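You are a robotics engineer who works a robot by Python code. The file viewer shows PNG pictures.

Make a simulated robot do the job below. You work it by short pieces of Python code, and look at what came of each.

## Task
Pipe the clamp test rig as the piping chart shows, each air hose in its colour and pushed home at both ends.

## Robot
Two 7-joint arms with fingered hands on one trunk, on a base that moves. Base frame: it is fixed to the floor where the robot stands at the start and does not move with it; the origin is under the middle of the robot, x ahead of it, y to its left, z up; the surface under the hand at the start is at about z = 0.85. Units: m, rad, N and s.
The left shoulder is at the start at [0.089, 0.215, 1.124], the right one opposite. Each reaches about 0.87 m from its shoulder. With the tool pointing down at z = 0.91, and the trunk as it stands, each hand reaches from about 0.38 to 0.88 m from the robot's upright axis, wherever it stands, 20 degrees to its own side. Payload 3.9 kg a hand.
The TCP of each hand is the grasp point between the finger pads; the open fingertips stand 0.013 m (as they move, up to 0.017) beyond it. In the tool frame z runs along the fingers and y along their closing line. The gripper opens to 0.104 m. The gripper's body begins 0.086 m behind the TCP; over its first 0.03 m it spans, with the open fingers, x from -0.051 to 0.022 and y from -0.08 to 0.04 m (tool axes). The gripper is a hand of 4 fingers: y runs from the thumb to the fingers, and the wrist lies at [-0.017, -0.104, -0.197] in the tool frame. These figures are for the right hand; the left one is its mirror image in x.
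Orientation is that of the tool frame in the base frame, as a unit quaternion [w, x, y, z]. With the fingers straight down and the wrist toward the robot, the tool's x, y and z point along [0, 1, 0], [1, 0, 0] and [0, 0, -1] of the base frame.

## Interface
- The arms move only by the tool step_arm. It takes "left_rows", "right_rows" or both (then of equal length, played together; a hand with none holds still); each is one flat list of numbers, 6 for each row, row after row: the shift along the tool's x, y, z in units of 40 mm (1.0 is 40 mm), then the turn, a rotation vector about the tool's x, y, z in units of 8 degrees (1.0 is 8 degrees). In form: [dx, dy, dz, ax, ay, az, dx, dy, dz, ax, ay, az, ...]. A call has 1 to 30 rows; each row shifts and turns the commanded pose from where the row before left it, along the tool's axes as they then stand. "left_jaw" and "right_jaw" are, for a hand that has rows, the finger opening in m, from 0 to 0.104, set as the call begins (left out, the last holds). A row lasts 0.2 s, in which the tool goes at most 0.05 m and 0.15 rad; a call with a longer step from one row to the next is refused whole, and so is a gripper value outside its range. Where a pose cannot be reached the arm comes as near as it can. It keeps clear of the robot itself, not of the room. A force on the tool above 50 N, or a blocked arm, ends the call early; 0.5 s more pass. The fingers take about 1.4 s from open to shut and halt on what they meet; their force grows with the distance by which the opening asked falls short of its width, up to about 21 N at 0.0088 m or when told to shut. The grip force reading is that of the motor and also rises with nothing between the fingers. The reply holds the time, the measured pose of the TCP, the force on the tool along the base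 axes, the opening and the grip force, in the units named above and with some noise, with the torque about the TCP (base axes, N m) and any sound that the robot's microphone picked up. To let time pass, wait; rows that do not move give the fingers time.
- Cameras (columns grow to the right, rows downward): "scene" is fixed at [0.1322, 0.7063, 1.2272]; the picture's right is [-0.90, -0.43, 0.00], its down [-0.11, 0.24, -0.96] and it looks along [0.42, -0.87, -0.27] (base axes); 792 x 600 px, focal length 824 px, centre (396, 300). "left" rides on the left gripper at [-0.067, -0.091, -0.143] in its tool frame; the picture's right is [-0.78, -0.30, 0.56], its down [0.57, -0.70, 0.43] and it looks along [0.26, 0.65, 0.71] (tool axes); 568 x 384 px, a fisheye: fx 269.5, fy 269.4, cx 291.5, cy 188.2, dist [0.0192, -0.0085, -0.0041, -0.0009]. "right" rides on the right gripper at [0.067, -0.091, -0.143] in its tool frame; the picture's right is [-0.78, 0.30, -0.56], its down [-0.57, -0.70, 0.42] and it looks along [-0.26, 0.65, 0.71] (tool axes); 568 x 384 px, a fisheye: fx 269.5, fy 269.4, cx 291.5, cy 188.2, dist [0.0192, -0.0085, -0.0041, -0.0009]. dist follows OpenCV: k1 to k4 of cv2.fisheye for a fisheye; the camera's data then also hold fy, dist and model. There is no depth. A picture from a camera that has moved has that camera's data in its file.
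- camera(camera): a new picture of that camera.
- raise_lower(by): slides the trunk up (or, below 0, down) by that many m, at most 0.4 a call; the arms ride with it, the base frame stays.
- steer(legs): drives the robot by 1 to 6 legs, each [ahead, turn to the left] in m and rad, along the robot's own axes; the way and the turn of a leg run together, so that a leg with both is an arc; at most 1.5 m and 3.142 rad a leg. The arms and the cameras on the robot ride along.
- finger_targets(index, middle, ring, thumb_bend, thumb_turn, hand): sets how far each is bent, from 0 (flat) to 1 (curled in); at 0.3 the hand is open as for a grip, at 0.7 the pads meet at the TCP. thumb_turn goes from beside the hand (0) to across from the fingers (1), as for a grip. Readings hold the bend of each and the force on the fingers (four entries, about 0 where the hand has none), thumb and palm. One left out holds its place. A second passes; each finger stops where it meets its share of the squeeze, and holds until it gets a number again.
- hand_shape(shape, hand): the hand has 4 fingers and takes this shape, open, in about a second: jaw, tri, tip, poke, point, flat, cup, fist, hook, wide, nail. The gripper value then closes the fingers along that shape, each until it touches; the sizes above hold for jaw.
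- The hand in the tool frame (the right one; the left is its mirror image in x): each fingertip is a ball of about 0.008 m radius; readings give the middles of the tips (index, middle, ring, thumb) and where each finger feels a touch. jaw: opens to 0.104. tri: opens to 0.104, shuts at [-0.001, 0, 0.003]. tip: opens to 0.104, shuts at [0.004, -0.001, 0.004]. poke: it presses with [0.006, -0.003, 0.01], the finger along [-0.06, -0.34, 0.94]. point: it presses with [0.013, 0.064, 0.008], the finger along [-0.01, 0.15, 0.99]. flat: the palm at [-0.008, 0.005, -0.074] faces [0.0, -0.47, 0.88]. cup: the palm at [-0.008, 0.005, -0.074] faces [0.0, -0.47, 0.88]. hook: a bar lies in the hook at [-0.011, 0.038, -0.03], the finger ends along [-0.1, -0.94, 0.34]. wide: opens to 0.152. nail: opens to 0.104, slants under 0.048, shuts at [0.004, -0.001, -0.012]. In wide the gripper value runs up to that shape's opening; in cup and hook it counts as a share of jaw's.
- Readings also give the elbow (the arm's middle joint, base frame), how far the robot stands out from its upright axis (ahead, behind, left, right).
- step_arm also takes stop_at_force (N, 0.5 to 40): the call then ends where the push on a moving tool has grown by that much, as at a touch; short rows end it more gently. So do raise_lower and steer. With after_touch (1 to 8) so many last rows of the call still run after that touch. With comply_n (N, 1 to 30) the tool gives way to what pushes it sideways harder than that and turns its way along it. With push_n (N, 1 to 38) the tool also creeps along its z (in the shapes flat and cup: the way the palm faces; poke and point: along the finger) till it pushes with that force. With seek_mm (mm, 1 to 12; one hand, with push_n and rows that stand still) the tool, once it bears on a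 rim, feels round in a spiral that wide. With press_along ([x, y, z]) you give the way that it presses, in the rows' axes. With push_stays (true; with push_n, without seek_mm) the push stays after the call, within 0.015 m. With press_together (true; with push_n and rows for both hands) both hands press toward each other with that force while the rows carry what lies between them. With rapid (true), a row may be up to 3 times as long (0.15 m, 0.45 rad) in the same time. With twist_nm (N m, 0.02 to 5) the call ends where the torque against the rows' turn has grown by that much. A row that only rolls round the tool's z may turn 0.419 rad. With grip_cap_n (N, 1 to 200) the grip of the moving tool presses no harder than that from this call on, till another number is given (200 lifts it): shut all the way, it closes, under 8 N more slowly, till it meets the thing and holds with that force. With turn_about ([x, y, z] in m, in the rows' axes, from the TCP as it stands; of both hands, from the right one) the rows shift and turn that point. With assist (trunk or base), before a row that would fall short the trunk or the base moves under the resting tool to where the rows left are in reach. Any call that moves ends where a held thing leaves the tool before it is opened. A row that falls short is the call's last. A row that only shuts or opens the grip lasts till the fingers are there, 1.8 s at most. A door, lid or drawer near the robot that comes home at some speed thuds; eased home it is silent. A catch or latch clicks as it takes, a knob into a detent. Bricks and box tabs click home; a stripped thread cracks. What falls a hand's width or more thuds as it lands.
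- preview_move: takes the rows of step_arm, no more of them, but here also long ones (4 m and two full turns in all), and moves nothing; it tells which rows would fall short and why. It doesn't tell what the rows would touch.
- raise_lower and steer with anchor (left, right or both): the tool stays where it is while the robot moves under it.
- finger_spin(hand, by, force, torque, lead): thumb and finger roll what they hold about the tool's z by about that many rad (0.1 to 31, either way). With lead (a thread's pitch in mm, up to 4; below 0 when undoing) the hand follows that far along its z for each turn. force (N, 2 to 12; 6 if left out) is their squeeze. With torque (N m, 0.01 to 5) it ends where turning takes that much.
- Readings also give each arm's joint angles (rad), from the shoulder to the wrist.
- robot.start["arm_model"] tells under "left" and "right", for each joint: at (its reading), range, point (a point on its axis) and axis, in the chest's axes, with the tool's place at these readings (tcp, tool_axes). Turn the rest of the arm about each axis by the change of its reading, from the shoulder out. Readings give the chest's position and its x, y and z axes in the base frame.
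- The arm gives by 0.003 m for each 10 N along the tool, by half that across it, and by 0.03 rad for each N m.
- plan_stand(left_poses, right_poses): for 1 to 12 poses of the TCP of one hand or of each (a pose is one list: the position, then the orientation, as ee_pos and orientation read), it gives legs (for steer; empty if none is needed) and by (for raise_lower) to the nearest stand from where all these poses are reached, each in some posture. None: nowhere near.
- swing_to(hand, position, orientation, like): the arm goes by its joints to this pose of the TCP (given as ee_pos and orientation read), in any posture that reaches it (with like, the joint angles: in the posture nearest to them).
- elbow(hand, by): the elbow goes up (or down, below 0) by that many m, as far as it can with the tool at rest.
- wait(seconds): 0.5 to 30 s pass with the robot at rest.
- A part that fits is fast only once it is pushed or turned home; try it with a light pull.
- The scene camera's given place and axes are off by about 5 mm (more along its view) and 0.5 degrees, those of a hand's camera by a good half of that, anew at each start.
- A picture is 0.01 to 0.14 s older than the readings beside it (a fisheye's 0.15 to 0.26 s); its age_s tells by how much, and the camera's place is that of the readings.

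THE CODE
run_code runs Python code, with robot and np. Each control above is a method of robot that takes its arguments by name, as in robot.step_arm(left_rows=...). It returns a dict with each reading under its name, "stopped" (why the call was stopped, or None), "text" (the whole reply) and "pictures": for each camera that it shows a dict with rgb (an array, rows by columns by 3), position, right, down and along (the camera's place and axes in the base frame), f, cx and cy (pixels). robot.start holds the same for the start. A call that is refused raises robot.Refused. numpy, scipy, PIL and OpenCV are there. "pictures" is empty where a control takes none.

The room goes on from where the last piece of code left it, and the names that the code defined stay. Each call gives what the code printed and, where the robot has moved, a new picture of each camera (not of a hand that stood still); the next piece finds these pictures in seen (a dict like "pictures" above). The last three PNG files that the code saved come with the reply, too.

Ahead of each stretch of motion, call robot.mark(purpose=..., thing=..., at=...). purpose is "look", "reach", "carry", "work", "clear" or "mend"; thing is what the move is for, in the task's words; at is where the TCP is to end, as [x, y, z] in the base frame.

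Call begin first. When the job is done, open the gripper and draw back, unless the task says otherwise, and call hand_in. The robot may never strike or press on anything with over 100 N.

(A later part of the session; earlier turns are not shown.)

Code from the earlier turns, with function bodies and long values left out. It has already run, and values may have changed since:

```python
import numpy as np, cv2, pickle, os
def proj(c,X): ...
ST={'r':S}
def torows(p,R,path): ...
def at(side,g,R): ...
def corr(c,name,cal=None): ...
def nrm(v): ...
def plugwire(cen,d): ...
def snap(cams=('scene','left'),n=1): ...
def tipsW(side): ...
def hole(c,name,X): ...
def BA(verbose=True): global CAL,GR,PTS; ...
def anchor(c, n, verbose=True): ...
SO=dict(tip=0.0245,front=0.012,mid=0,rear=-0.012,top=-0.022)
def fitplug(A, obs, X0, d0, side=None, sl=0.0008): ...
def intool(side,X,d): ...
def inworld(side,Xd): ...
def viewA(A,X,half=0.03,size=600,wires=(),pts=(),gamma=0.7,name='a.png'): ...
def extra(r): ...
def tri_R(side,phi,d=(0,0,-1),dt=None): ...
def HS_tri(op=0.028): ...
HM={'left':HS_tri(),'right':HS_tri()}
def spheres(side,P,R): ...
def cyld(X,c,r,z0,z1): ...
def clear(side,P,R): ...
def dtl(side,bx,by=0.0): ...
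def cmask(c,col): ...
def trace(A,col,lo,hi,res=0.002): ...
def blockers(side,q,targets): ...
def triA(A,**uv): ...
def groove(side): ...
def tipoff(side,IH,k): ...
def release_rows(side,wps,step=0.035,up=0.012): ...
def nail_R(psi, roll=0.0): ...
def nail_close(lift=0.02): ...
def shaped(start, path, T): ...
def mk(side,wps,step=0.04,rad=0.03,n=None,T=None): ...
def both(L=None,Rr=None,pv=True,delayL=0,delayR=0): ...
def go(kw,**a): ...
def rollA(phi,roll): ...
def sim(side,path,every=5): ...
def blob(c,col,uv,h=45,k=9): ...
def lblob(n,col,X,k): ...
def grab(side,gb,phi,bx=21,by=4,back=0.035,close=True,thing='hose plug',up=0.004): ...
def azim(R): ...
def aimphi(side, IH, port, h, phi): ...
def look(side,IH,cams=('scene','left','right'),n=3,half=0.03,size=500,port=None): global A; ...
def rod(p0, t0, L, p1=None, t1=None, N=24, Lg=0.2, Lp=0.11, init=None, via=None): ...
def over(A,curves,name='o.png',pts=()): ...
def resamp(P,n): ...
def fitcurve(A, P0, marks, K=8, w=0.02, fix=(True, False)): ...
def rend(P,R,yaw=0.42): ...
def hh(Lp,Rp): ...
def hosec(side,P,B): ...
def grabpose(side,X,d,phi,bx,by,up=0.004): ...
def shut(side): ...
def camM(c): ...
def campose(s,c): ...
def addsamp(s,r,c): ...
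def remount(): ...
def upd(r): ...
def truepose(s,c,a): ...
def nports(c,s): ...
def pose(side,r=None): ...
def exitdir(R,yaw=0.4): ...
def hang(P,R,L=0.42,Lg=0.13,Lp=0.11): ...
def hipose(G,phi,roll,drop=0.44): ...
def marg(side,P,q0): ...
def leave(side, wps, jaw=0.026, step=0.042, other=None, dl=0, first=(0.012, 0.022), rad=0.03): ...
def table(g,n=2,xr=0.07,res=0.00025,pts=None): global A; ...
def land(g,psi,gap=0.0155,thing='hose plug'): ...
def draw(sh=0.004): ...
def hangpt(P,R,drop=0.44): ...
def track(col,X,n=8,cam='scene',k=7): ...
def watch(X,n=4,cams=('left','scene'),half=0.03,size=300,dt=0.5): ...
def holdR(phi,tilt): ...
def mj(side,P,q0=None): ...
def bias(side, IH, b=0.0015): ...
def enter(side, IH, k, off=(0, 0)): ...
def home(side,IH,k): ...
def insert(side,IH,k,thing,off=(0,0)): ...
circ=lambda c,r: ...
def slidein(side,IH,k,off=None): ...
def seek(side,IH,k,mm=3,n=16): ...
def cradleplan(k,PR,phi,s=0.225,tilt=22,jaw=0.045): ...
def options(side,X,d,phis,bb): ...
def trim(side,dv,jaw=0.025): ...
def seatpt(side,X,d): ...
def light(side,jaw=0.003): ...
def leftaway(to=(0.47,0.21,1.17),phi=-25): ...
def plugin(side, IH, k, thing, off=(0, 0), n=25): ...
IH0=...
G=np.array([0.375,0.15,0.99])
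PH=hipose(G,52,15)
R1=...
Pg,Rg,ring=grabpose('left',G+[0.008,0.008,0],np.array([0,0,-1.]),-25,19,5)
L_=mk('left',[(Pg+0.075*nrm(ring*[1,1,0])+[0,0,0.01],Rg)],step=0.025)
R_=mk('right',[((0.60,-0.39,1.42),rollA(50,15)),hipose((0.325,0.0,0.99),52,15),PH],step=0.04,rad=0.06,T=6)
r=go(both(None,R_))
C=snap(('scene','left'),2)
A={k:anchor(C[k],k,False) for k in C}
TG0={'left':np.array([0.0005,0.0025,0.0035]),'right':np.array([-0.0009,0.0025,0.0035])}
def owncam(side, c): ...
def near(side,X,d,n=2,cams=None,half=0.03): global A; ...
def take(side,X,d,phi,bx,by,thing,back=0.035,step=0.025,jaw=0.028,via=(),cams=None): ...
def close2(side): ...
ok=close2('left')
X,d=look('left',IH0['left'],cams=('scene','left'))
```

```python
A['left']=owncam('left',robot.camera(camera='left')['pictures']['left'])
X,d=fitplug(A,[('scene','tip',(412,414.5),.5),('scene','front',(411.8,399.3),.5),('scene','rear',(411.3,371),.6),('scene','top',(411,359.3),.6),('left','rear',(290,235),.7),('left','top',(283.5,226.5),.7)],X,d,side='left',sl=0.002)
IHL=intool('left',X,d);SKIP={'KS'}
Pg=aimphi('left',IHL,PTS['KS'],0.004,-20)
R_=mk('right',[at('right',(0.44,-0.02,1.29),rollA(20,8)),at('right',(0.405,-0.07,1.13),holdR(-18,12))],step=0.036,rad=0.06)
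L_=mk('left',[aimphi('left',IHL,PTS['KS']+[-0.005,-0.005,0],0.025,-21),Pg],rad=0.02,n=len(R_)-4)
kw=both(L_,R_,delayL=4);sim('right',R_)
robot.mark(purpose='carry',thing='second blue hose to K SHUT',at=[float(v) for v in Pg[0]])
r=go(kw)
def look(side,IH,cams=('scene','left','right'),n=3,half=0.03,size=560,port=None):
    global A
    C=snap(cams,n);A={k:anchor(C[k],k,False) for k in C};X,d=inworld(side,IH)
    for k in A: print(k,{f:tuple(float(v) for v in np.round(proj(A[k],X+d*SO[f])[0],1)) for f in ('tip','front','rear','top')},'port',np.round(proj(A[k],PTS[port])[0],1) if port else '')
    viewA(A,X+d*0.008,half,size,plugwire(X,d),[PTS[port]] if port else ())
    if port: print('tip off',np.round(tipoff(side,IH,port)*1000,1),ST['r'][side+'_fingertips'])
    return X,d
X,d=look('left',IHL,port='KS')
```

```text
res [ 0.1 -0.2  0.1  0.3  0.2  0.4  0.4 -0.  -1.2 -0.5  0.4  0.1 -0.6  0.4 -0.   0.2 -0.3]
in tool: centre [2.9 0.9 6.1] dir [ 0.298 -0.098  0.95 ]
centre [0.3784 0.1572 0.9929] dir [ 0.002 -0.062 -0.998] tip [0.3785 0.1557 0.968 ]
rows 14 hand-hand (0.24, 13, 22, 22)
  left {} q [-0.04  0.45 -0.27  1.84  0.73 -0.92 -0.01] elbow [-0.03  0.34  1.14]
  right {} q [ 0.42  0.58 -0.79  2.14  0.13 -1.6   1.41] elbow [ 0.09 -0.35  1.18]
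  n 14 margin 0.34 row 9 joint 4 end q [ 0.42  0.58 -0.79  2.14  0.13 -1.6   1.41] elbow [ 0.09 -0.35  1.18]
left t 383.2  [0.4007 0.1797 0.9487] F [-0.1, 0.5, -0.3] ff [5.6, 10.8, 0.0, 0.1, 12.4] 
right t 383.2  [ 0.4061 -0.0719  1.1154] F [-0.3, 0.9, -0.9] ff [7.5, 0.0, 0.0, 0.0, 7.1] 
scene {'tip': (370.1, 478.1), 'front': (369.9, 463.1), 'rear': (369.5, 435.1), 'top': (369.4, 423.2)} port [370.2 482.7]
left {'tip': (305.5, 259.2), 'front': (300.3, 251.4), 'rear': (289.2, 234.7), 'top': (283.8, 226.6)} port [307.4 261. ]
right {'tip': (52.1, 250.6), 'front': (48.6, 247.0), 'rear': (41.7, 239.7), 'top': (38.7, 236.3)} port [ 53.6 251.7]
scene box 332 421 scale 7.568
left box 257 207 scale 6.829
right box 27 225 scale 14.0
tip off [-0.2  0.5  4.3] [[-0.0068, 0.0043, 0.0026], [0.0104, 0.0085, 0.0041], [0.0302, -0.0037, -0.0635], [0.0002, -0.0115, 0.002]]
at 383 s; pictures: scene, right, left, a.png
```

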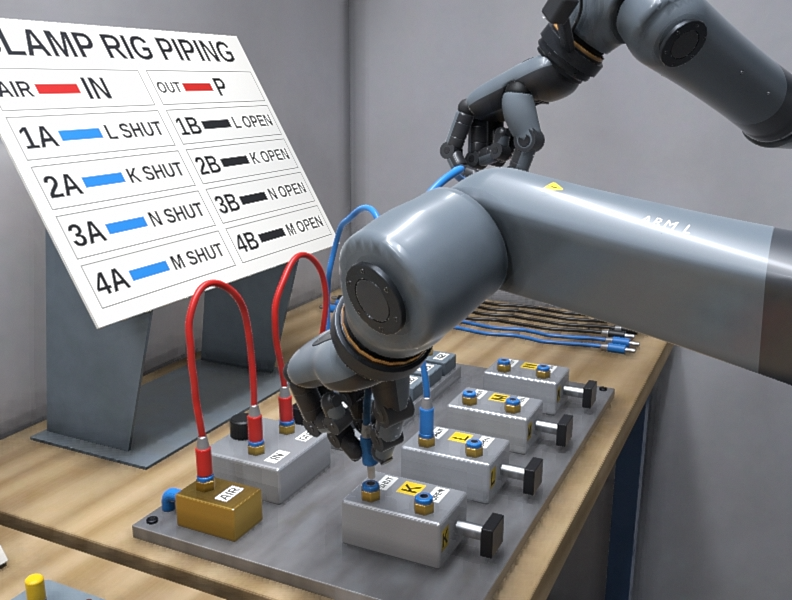

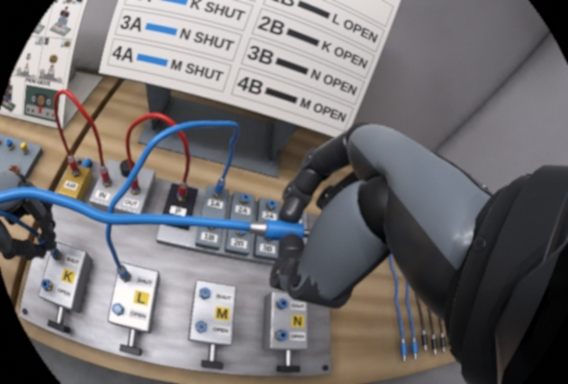

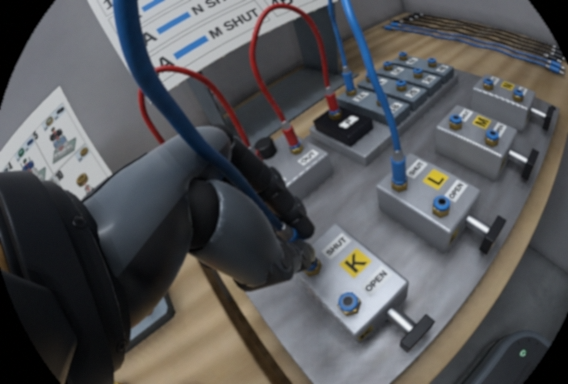

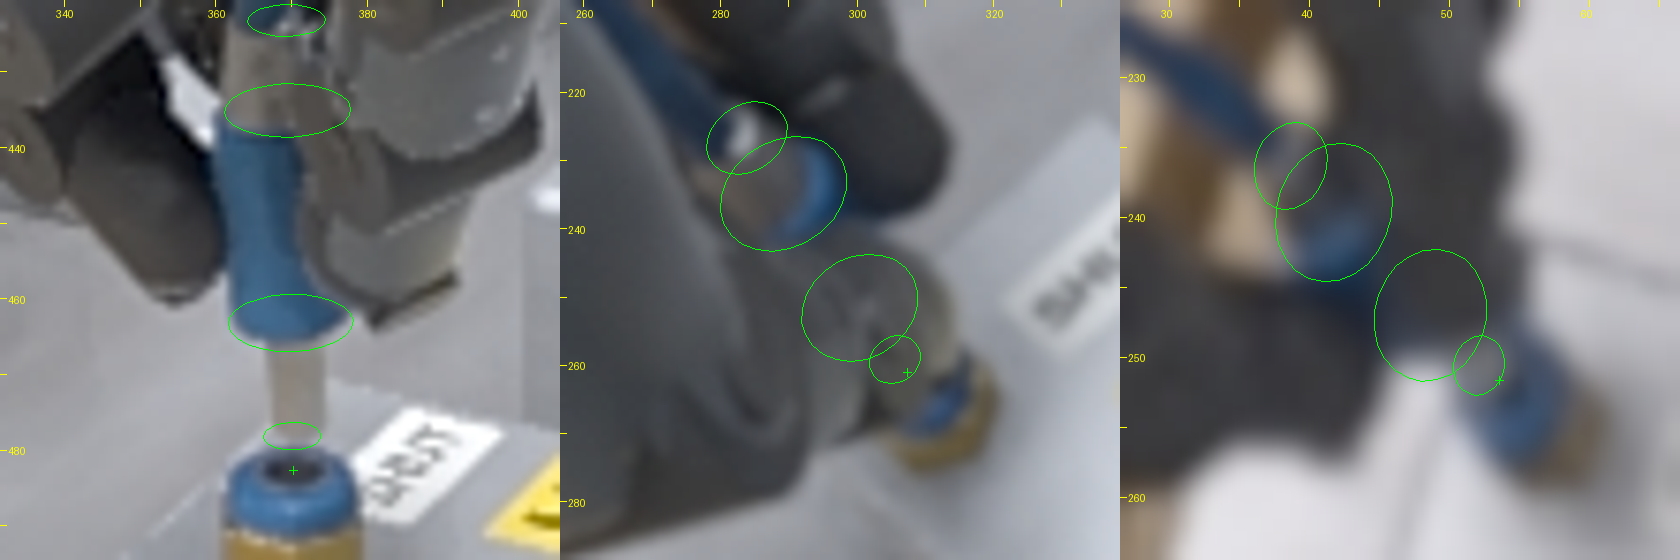

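```python
h=plugin('left',IHL,'KS','second blue hose into K SHUT',(-0.0007,-0.0002))
X,d=look('left',IHL,cams=('scene','left'),port='KS')
```

```text
seek t 389.7 stopped in row 1 (left hand): it sank and bears again, or is held from two sides; the commanded pose is now the measured one [  1.6   1.7 -16.9] [-4.0, -1.4, 5.4] snap [ -1.3  -1.7 -20.2]
['the left tool went since the first touch: [-0.0015, -0.0019, -0.0118]']
[12.5, 15.6, 0.0, 0.0, 21.4, 0.0]
seat [array([0.0018, 0.0013, 0.0022]), array([ 0.221 , -0.1334,  0.9661])]
scene {'tip': (367.5, 502.5), 'front': (368.8, 487.5), 'rear': (371.2, 459.6), 'top': (372.2, 447.8)} port [370.2 482.7]
left {'tip': (305.5, 259.0), 'front': (300.4, 251.3), 'rear': (289.3, 234.5), 'top': (284.0, 226.4)} port [299.8 248.6]
scene box 333 446 scale 7.778
left box 257 207 scale 6.829
tip off [  1.6   1.7 -16.9] [[-0.0065, 0.0039, 0.0033], [0.011, 0.0091, 0.0034], [0.0302, -0.0037, -0.0635], [-0.0009, -0.009, 0.0008]]
at 390 s; pictures: scene, left, a.png
```

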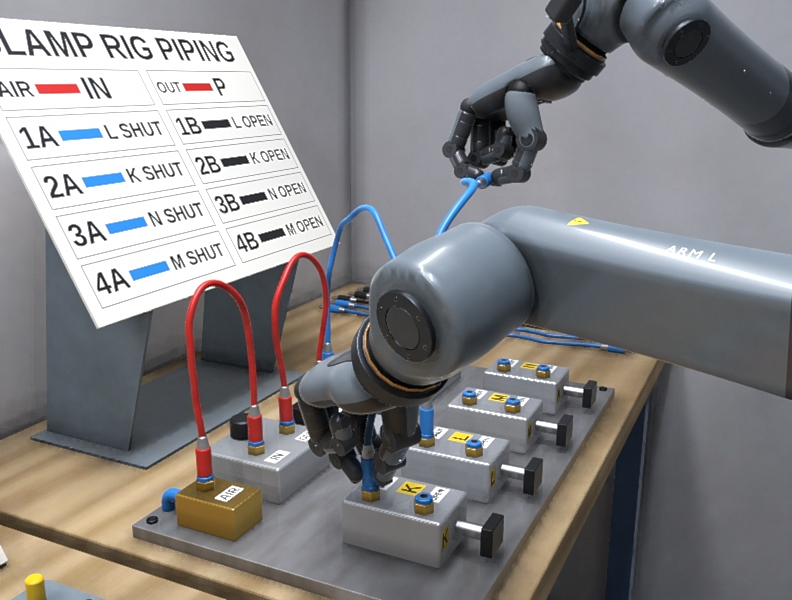

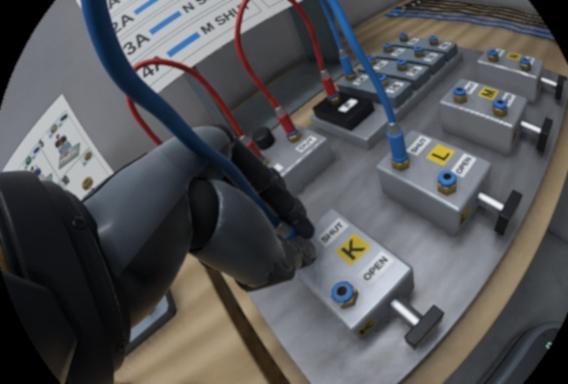

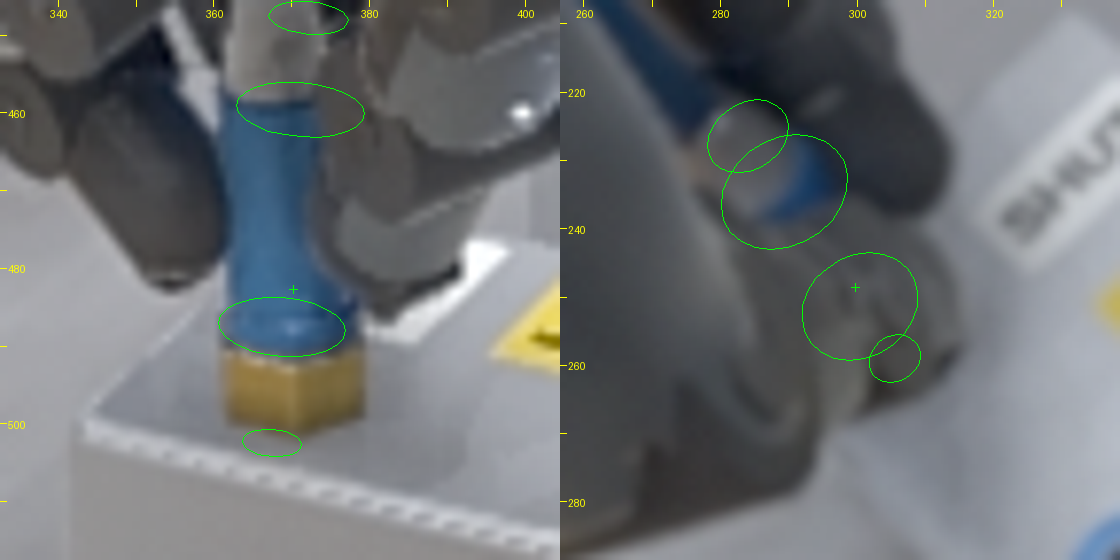

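```python
PR=at('right',(0.395,-0.05,1.03),holdR(-22,30))
cv,W=cradleplan('KS',PR,-8,s=0.225);print(np.round([w[0] for w in W],3),np.round(cv[::3],3).tolist())
W=[(a+[0.004,0,-0.003],b_) for a,b_ in W]
R_=mk('right',[PR],n=11)
kw=leave('left',W,jaw=0.05,step=0.03,other=R_,first=(0.004,0.028),rad=0.02);print(mj('left',W[-1]),mj('right',PR))
robot.mark(purpose='reach',thing='second blue hose, middle',at=[float(v) for v in W[-1][0]])
r=go(kw,left_jaw=0.05)
C=snap(('scene','left'),2);A={k:anchor(C[k],k,False) for k in C}
viewA(A,pose('left')[0]+[0,0,0.015],0.06,600,[cv],tipsW('left')[[0,1,3]])
```

```text
[[0.399 0.207 1.035]
 [0.384 0.187 1.094]
 [0.374 0.129 1.112]] [[0.403, 0.18, 0.947], [0.401, 0.19, 0.999], [0.396, 0.201, 1.05], [0.386, 0.191, 1.1], [0.377, 0.152, 1.132], [0.375, 0.101, 1.131], [0.379, 0.055, 1.105], [0.387, 0.016, 1.072], [0.393, -0.027, 1.042]]
rows 13 hand-hand (0.145, 11, 21, 22)
  left {'blocks': (0.011, 0, 12), 'ports': (0.002, 0, 12)} q [ 0.04  0.41 -0.28  2.24  0.5  -1.37  0.55] elbow [-0.01  0.33  1.13]
  right {} q [ 0.13  0.54 -0.83  1.98 -0.14 -1.07  1.65] elbow [ 0.01 -0.35  1.15]
(0.26, 4) (0.52, 4)
left t 392.7  [0.3812 0.1296 1.1089] F [1.0, 0.9, -0.3] ff [0.1, 0.1, 0.0, 0.1, 0.1] 
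right t 392.7  [ 0.3985 -0.0483  1.0165] F [0.8, -0.5, -0.9] ff [6.5, 0.1, 0.0, 0.0, 6.4] 
scene box 348 136 scale 3.896
left box 193 133 scale 3.158
at 393 s; pictures: scene, right, left, a.png
```

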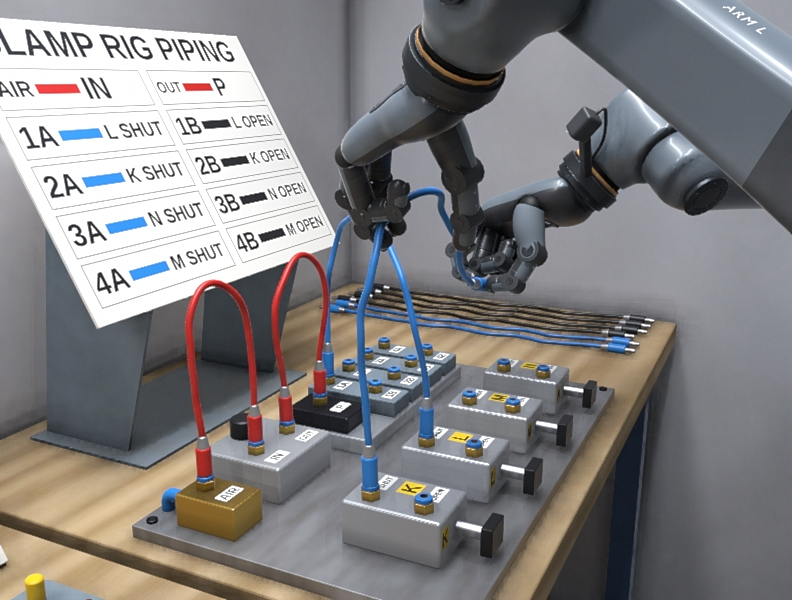

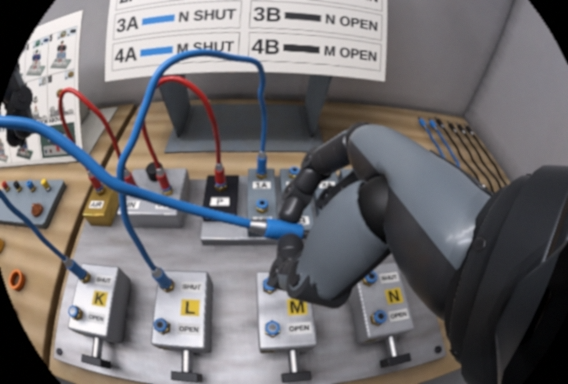

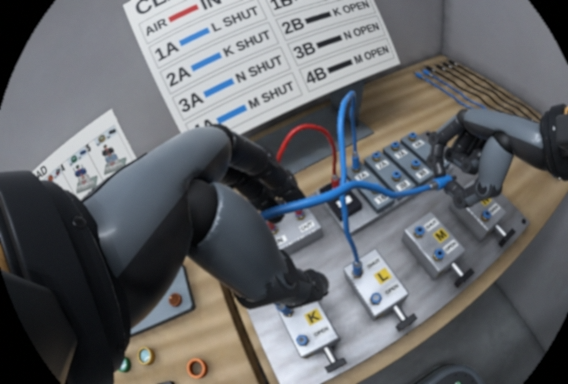

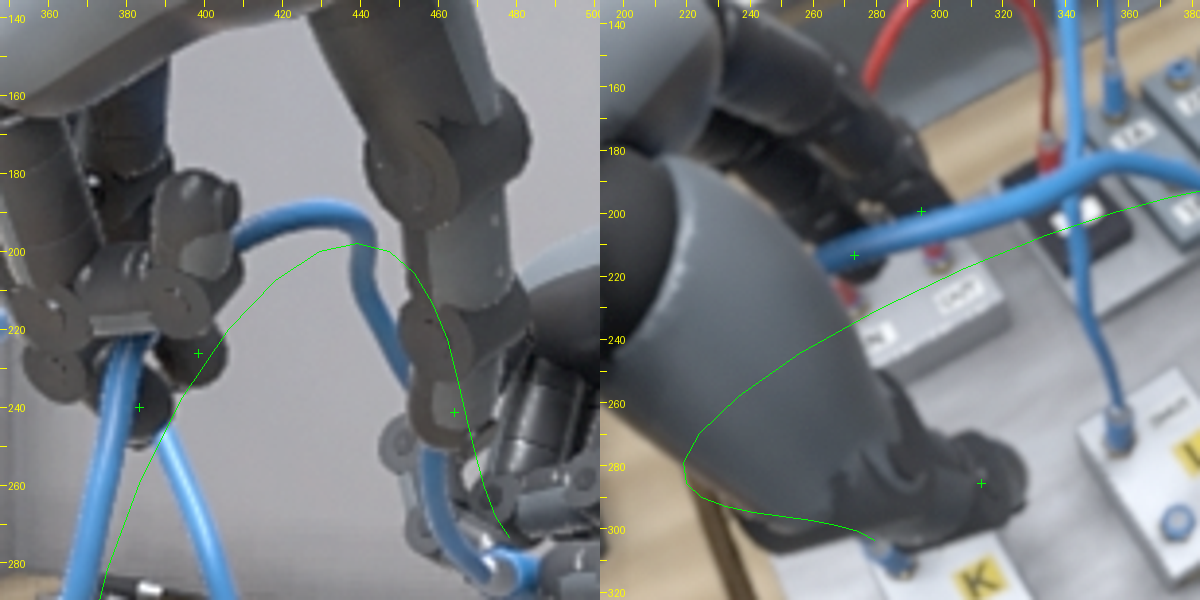

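```python
def handover(thing,guess):
    r=upd(robot.step_arm(left_rows=[0]*6,left_jaw=0.001));print(r['t'],r['left_finger forces'],r['left_opening']);HM['left']=HS_tri(0.004)
    robot.mark(purpose='reach',thing=thing,at=[float(v) for v in guess])
    r=upd(robot.hand_shape(shape='tri',hand='right'));HM['right']=HS_tri(0.1)
    r=upd(robot.wait(seconds=5));print(r['t'],r.get('heard'))
    global A
    C=snap(('scene','left','right'),2);A={k:anchor(C[k],k,False) for k in C};viewA(A,np.array(guess),0.06,600)
handover('second blue hose, second plug',(0.345,0.015,0.97))
```

```text
394.8 [0.0, 0.0, 0.0, 0.1, 0.0, 0.1] 0.0001
401.0 None
scene box 444 300 scale 4.688
left box 374 216 scale 6.122
right box 127 253 scale 4.0
at 403 s; pictures: scene, right, left, a.png
```

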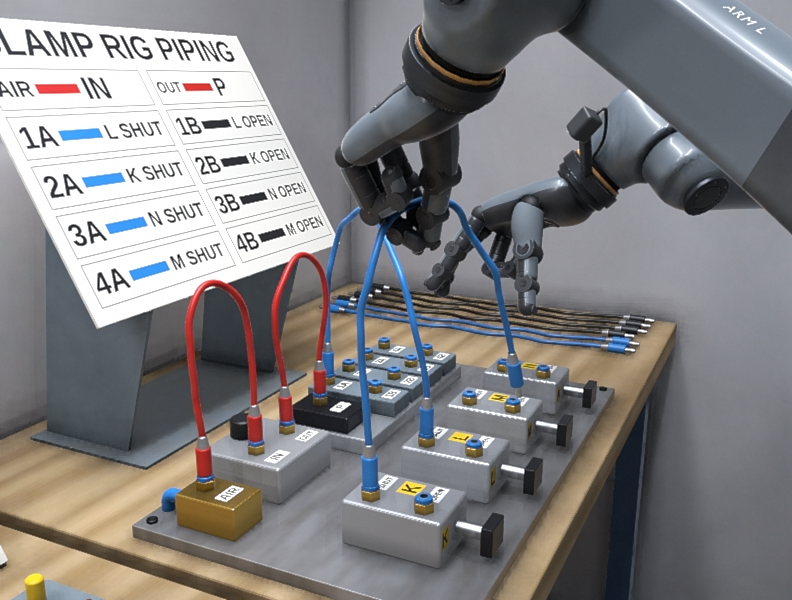

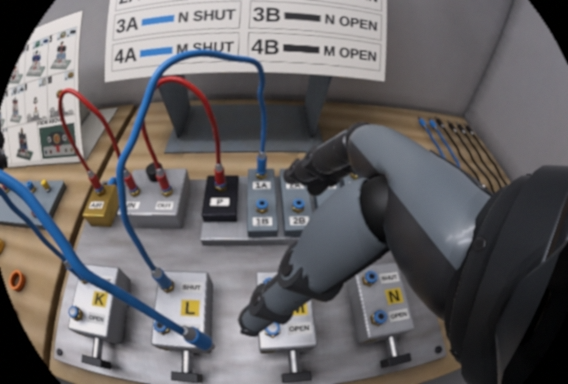

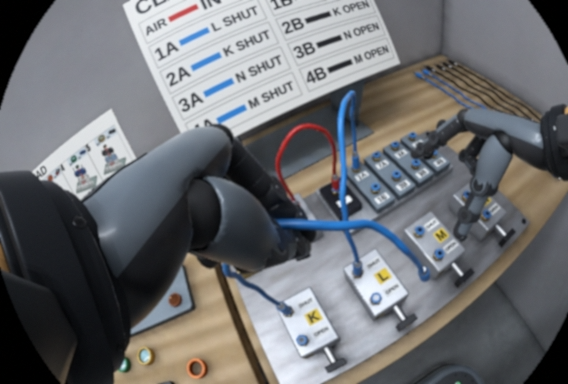

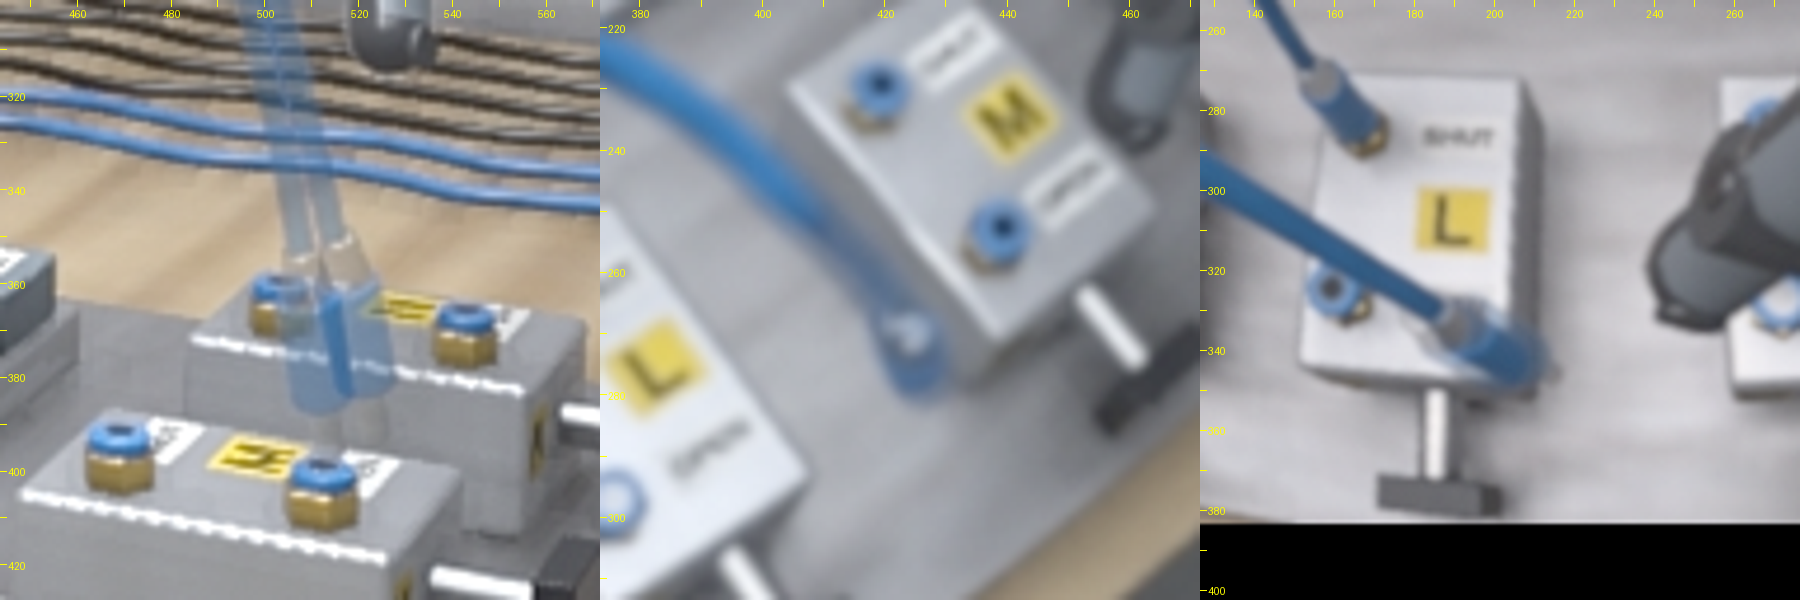

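```python
X=triA(A,scene=(514,372.5),left=(424,273),right=(198,339));d=nrm([-0.08,-0.28,-0.95])
def beside(side,X,d,phi,bx,by,wait=2,back=0.05,cams=('scene','left','right'),via=()):
    global A
    P,Rg,ring=grabpose(side,X,d,phi,bx,by);HM[side]=HS_tri(0.05)
    m=mk(side,list(via)+[(P+back*nrm(ring*[1,1,0])+[0,0,0.006],Rg)],step=0.025,rad=0.02)
    go(both(*((m,None) if side=='left' else (None,m))),**{side+'_jaw':0.028})
    if wait: upd(robot.wait(seconds=wait))
    C=snap(cams,3);A={k:anchor(C[k],k,False) for k in C}
    for k in A: print(k,{f:tuple(float(v) for v in np.round(proj(A[k],X+d*SO[f])[0],1)) for f in ('tip','front','rear','top')})
    viewA(A,X,0.035,600,plugwire(X,d))
SKIP=set();options('right',X,d,(-10,5),((15,9),))
beside('right',X,d,-5,15,9,wait=2.5)
```

```text
tri [0.3383 0.0186 0.9648] [array([ 0.5, -0.4]), array([-0.5,  0.5]), array([ 0.7, -0.6])]
-10 15 9 z [ 0.11 -0.05 -0.99] hh 0.085 (0.5, 6) {}
5 15 9 z [ 0.05 -0.01 -1.  ] hh 0.083 (0.63, 4) {}
rows 11 hand-hand (0.123, 6, 14, 22)
  right {} q [ 0.27  0.51 -1.14  1.94 -0.28 -1.42  1.35] elbow [ 0.05 -0.34  1.15]
right t 406.3  [ 0.3311 -0.0295  0.9791] F [-0.2, 0.7, 0.4] ff [0.0, 0.0, 0.0, 0.0, 0.1] 
scene {'tip': (517.8, 394.3), 'front': (516.1, 382.9), 'rear': (512.9, 361.2), 'top': (511.5, 352.0)}
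left {'tip': (424.9, 278.0), 'front': (424.2, 275.7), 'rear': (422.7, 271.0), 'top': (422.0, 268.8)}
right {'tip': (214.6, 222.2), 'front': (217.6, 211.9), 'rear': (224.2, 190.0), 'top': (227.5, 179.6)}
scene box 477 335 scale 8.108
left box 395 245 scale 10.714
right box 170 151 scale 6.0
at 409 s; pictures: scene, right, a.png
```

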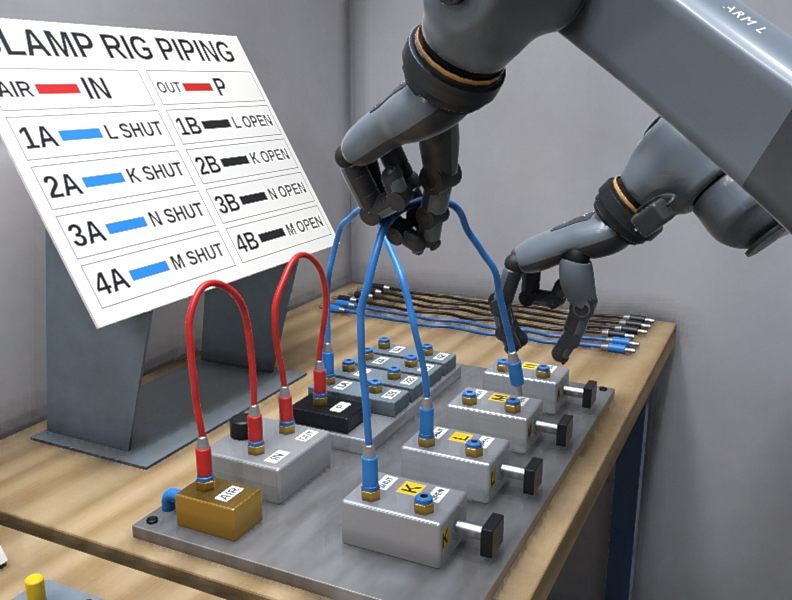

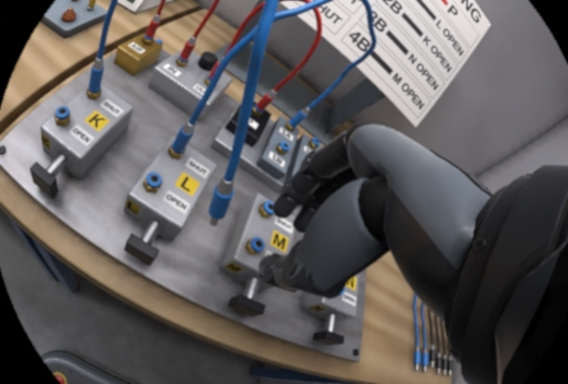

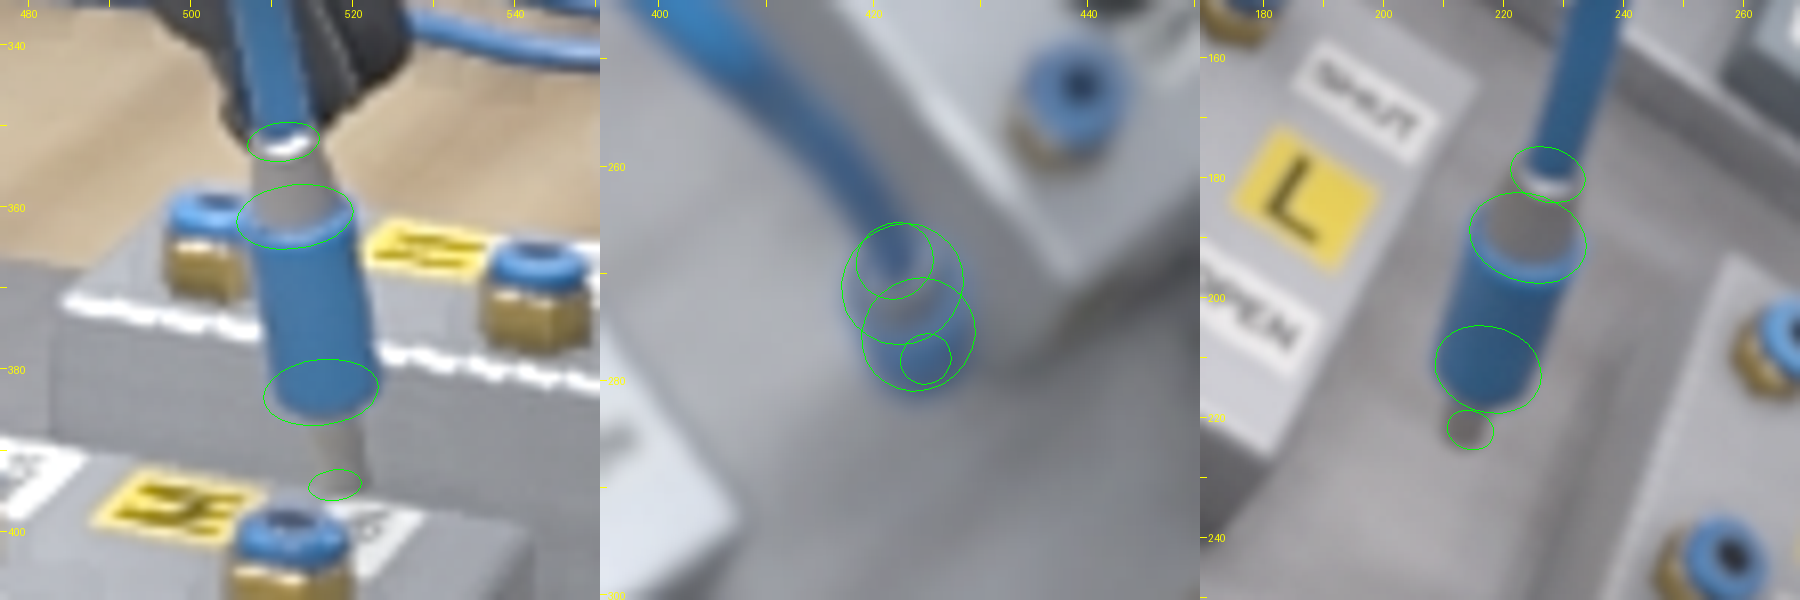

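```python
X,d=fitplug(A,[('scene','tip',(518.4,394),.6),('scene','front',(516.6,382.6),.5),('scene','rear',(513.5,361.4),.5),('scene','top',(512,352.3),.6),('right','rear',(224.4,190.2),.6),('right','front',(217,211),.7),('right','tip',(213.7,222),.7),('right','top',(227.8,180),.7),('left','rear',(423.5,272.3),.8)],X,d)
TG0['left']=np.array([0.0003,0.003,0.0035])
take('right',X,d,-5,15,9,'second blue hose, second plug',back=0.02)
```

```text
res [-0.6  0.6 -0.3  0.4 -0.1 -0.9  0.2 -1.1 -0.7  0.1  0.1  1.4  0.3  0.1 -0.5 -0.1 -0.6 -1.2  0.  -0. ]
centre [0.3378 0.0188 0.9652] dir [-0.076 -0.27  -0.96 ] tip [0.3359 0.012  0.9412]
rows 5 hand-hand (0.085, 4, 0, 3)
  right {} q [ 0.33  0.37 -1.2   1.82 -0.3  -1.44  1.39] elbow [ 0.06 -0.3   1.14]
right t 410.2  [0.3342 0.0186 0.9713] F [-0.6, -0.4, 0.6] ff [0.0, 0.1, 0.0, 0.1, 0.1] 
off [-0.4 -2.5 -0.3]
scene {'tip': (518.1, 394.4), 'front': (516.5, 382.8), 'rear': (513.4, 360.9), 'top': (512.1, 351.7)}
right {'tip': (268.4, 252.4), 'front': (274.0, 244.0), 'rear': (285.9, 226.0), 'top': (291.6, 217.4)}
scene box 482 339 scale 9.375
right box 237 193 scale 7.143
centre [0.9 2.4 6. ] at tips [1.4 2.7 4. ] dir [-0.25 -0.15  0.96]
at 410 s; pictures: scene, right, a.png
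```

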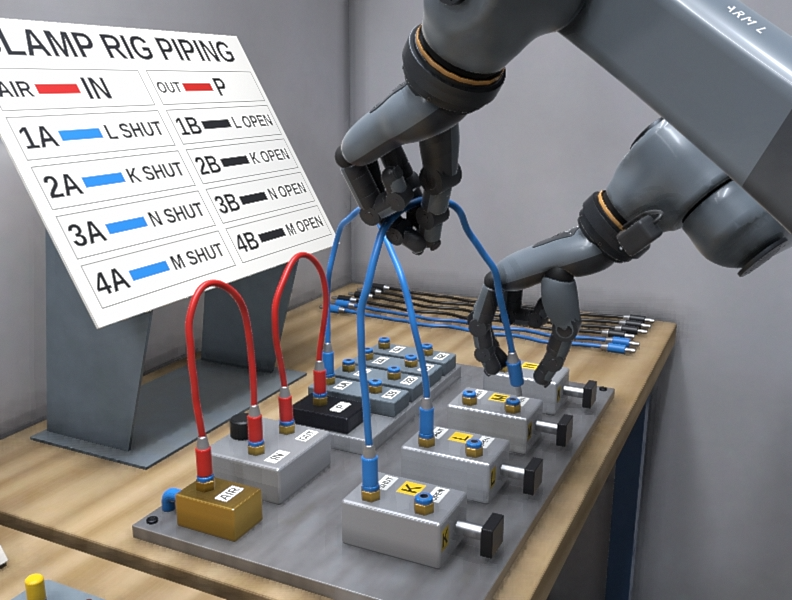

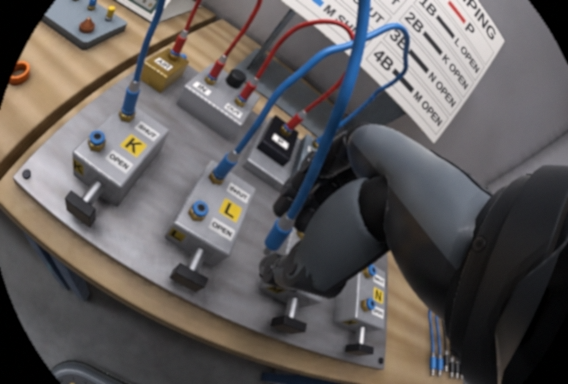

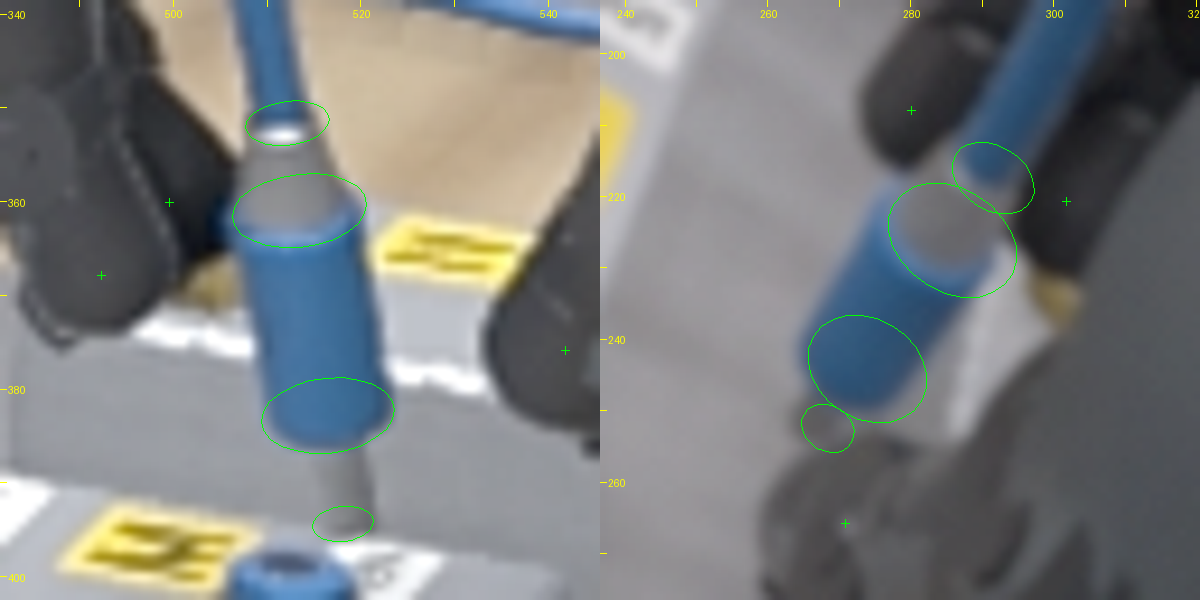

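```python
XT={'left':-0.001,'right':-0.0009}
def centre(side,X,d,obs,jaw=0.02,gain=1.0):
    X,d=fitplug(A,obs,X,d);c,a=seatpt(side,X,d)
    dv=np.array([(a[0]-XT[side])*gain,a[1]-0.0025,np.clip(c[2]-0.006,-0.004,0.004)]);print('trim',np.round(dv*1000,1))
    if abs(dv[0])>0.0008 or np.abs(dv[1:]).max()>0.0028:
        p,R=pose(side);upd(robot.step_arm(**{side+'_rows':torows(p,R,[(p+R@dv,R)]),side+'_jaw':jaw}));near(side,X,d);ST['trimmed']=True
    else: ST['trimmed']=False
    return X,d
X,d=centre('right',X,d,[('scene','tip',(518,393.8),.6),('scene','front',(516,382.5),.5),('scene','rear',(513,361.3),.5),('scene','top',(511.7,352.3),.6),('right','rear',(284,225),.6),('right','front',(272,242.8),.7),('right','top',(290,217),.7)])
```

```text
res [-0.5  0.9  0.3  0.7  0.5 -0.2  0.5 -0.6  0.2 -0.1  1.1  0.4 -0.6 -1.1  0.   0. ]
centre [0.3376 0.0204 0.9656] dir [-0.067 -0.283 -0.957] tip [0.3359 0.0133 0.9416]
centre [2.4 2.1 5.6] at tips [2.9 2.3 4. ] dir [-0.26 -0.14  0.96]
trim [ 3.8 -0.2 -0.4]
scene {'tip': (517.7, 394.4), 'front': (516.1, 382.9), 'rear': (513.2, 361.2), 'top': (512.0, 352.0)}
right {'tip': (273.1, 255.9), 'front': (278.6, 247.7), 'rear': (290.4, 230.1), 'top': (296.0, 221.7)}
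scene box 482 340 scale 9.375
right box 242 197 scale 7.143
centre [-3.4  1.6  5.9] at tips [-2.8  1.9  4. ] dir [-0.26 -0.14  0.95]
at 411 s; pictures: scene, right, a.png
```

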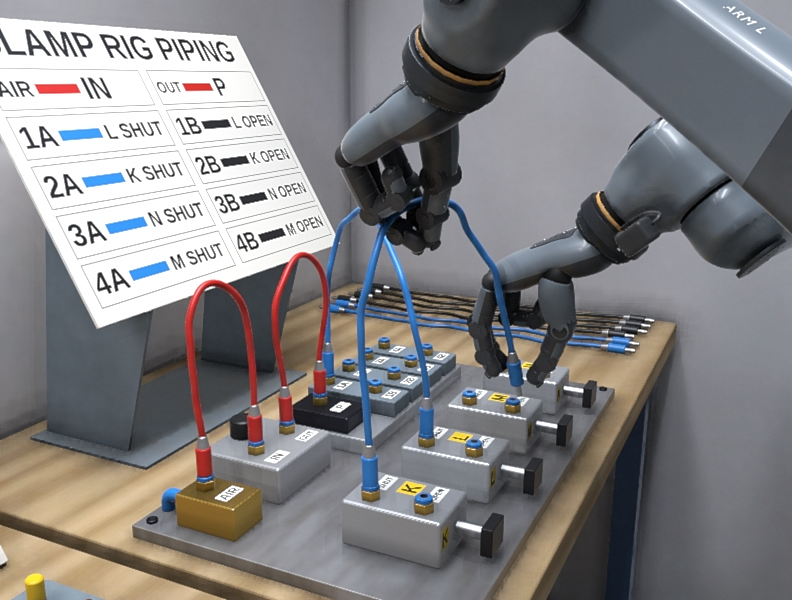

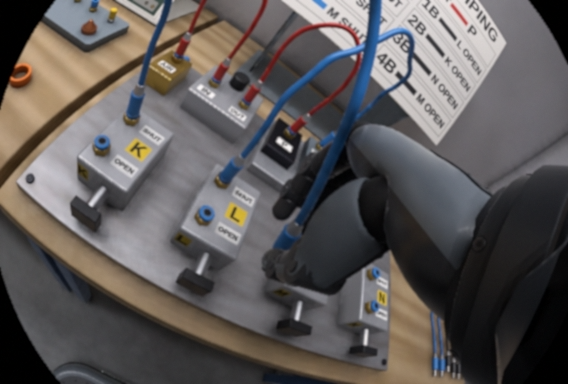

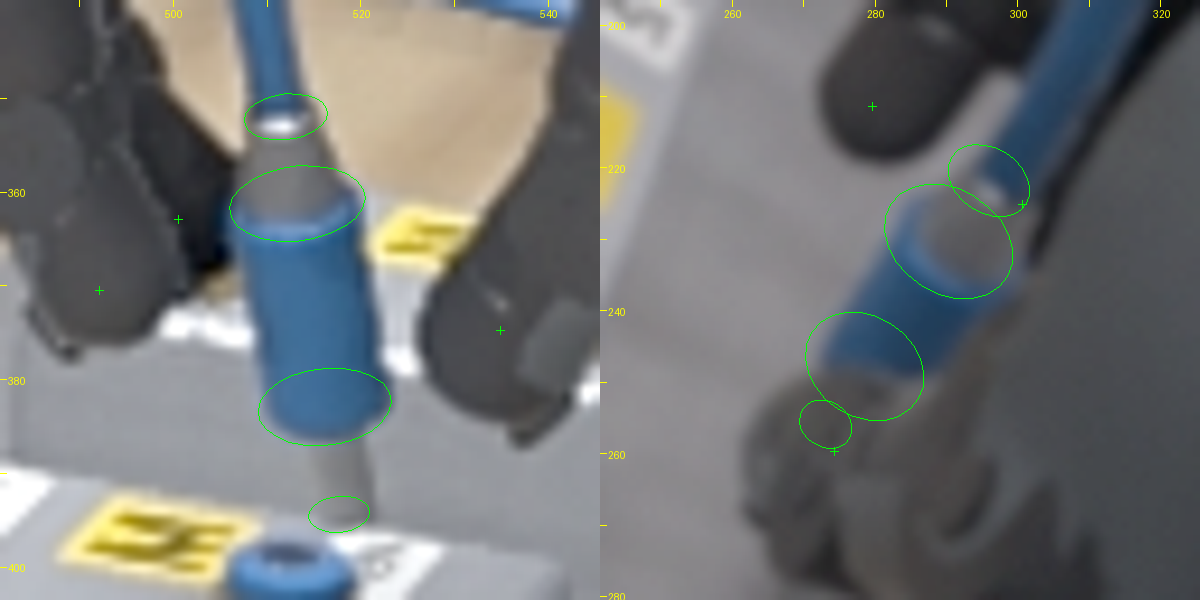

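```python
_go=go
def go(kw,settle=0,**a):
    kw=dict(kw)
    for k in kw:
        n=min(settle,30-len(kw[k])//6);kw[k]=kw[k]+[0.]*6*n
    return _go(kw,**a)
def take(side,X,d,phi,bx,by,thing,back=0.035,step=0.025,jaw=0.026,via=(),cams=None):
    P,Rg,ring=grabpose(side,X,d,phi,bx,by,up=0.003);HM[side]=HS_tri(jaw)
    if d[2]<-0.97: ring=nrm(ring*[1,1,0])
    m=mk(side,list(via)+[(P+back*ring+[0,0,0.003],Rg),(P,Rg)],step=step,rad=0.015)
    robot.mark(purpose='reach',thing=thing,at=[float(v) for v in P])
    go(both(*((m,None) if side=='left' else (None,m))),settle=4,**{side+'_jaw':jaw});print('off',np.round((pose(side)[0]-P)*1000,1))
    near(side,X,d,cams=cams)
def centre(side,X,d,obs,jaw=None,gain=1.0):
    X,d=fitplug(A,obs,X,d);c,a=seatpt(side,X,d)
    dv=np.array([(a[0]-XT[side])*gain,a[1]-0.0025,np.clip(c[2]-0.006,-0.004,0.004)]);print('trim',np.round(dv*1000,1))
    ST['trimmed']=abs(dv[0])>0.0008 or np.abs(dv[1:]).max()>0.0028
    if ST['trimmed']:
        p,R=pose(side);upd(robot.step_arm(**{side+'_rows':torows(p,R,[(p+R@dv,R)])+[0.]*18}));near(side,X,d)
    return X,d
X,d=centre('right',X,d,[('scene','tip',(518,393.8),.6),('scene','front',(516,382.5),.5),('scene','rear',(513,361.3),.5),('scene','top',(511.7,352.3),.6),('right','rear',(292,230.5),.6),('right','top',(297,222.5),.7)],gain=0.9)
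```

```text
res [-0.3 -0.1  0.3  0.  -0.1 -0.1 -0.2 -0.1 -0.3  0.5  0.1 -0.3  0.   0.1]
centre [0.3383 0.0185 0.9649] dir [-0.07  -0.307 -0.949] tip [0.3365 0.0108 0.9412]
centre [-5.2  2.4  6.6] at tips [-4.4  2.8  4. ] dir [-0.29 -0.14  0.95]
trim [-3.2  0.3  0.6]
scene {'tip': (517.8, 393.7), 'front': (516.1, 382.5), 'rear': (512.9, 361.3), 'top': (511.6, 352.2)}
right {'tip': (272.3, 256.1), 'front': (277.4, 247.8), 'rear': (288.2, 229.9), 'top': (293.4, 221.4)}
scene box 482 339 scale 9.375
right box 240 197 scale 7.143
centre [-2.5  1.5  6.9] at tips [-1.7  1.9  4. ] dir [-0.29 -0.14  0.95]
at 412 s; pictures: scene, right, a.png
```

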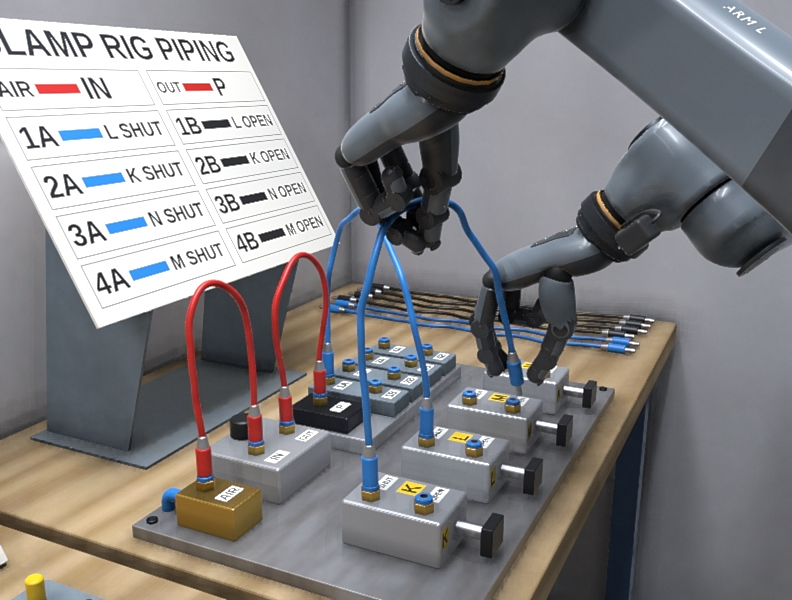

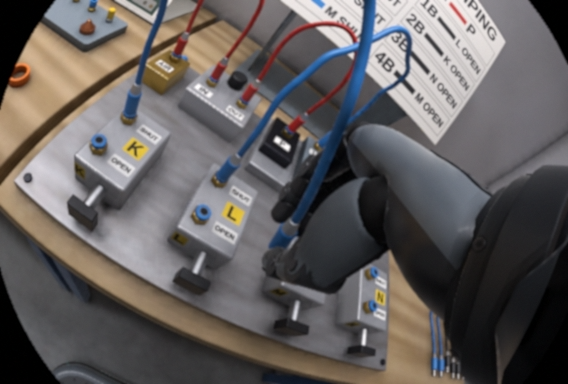

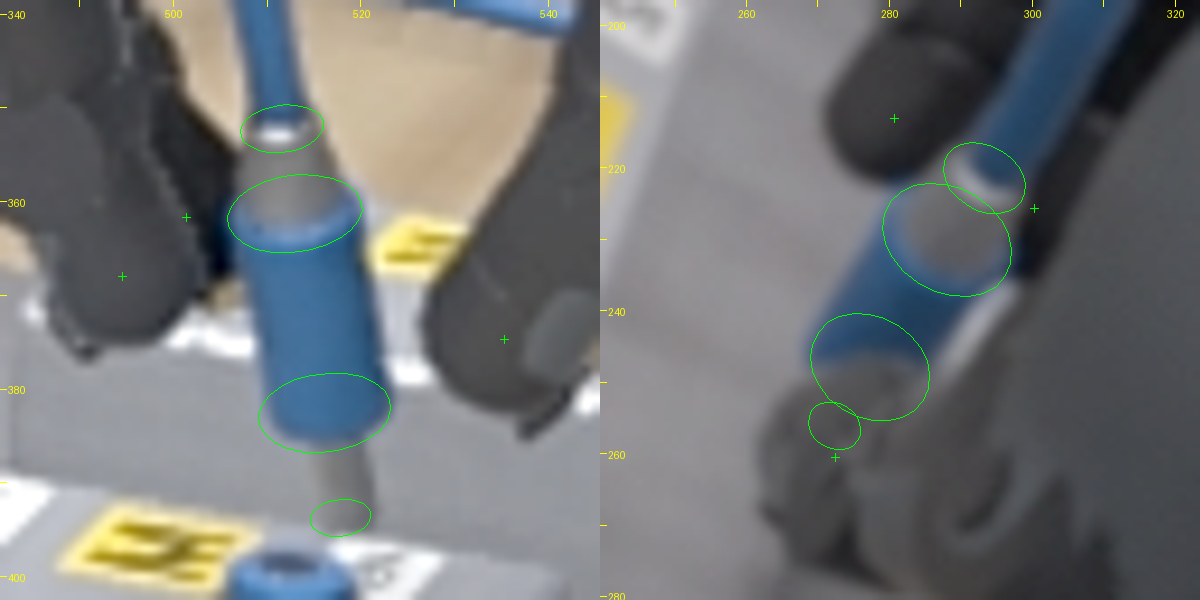

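```python
ok=close2('right');print(ok)
near('right',X,d)
```

```text
light t 413.1 0.007 [3.1, 4.4, 0.0, 0.0, 6.6, 0.0] [[0.0076, 0.0098, 0.0031], [-0.0119, 0.0096, 0.0029], [-0.0305, -0.0064, -0.06], [-0.0002, -0.0106, 0.003]]
t 413.8 grip [9.0, 17.6, 0.0, 0.0, 17.7, 0.0] [[0.0067, 0.0036, 0.002], [-0.0108, 0.0094, 0.0035], [-0.0304, -0.0045, -0.0629], [0.0013, -0.0081, 0.0013]]
True
scene {'tip': (517.8, 393.7), 'front': (516.1, 382.5), 'rear': (512.9, 361.3), 'top': (511.6, 352.2)}
right {'tip': (272.7, 256.1), 'front': (277.7, 247.8), 'rear': (288.5, 230.0), 'top': (293.7, 221.5)}
scene box 482 339 scale 9.375
right box 240 197 scale 7.143
centre [-2.8  1.6  7. ] at tips [-1.9  2.1  4. ] dir [-0.29 -0.14  0.95]
at 416 s; pictures: scene, right, a.png
```

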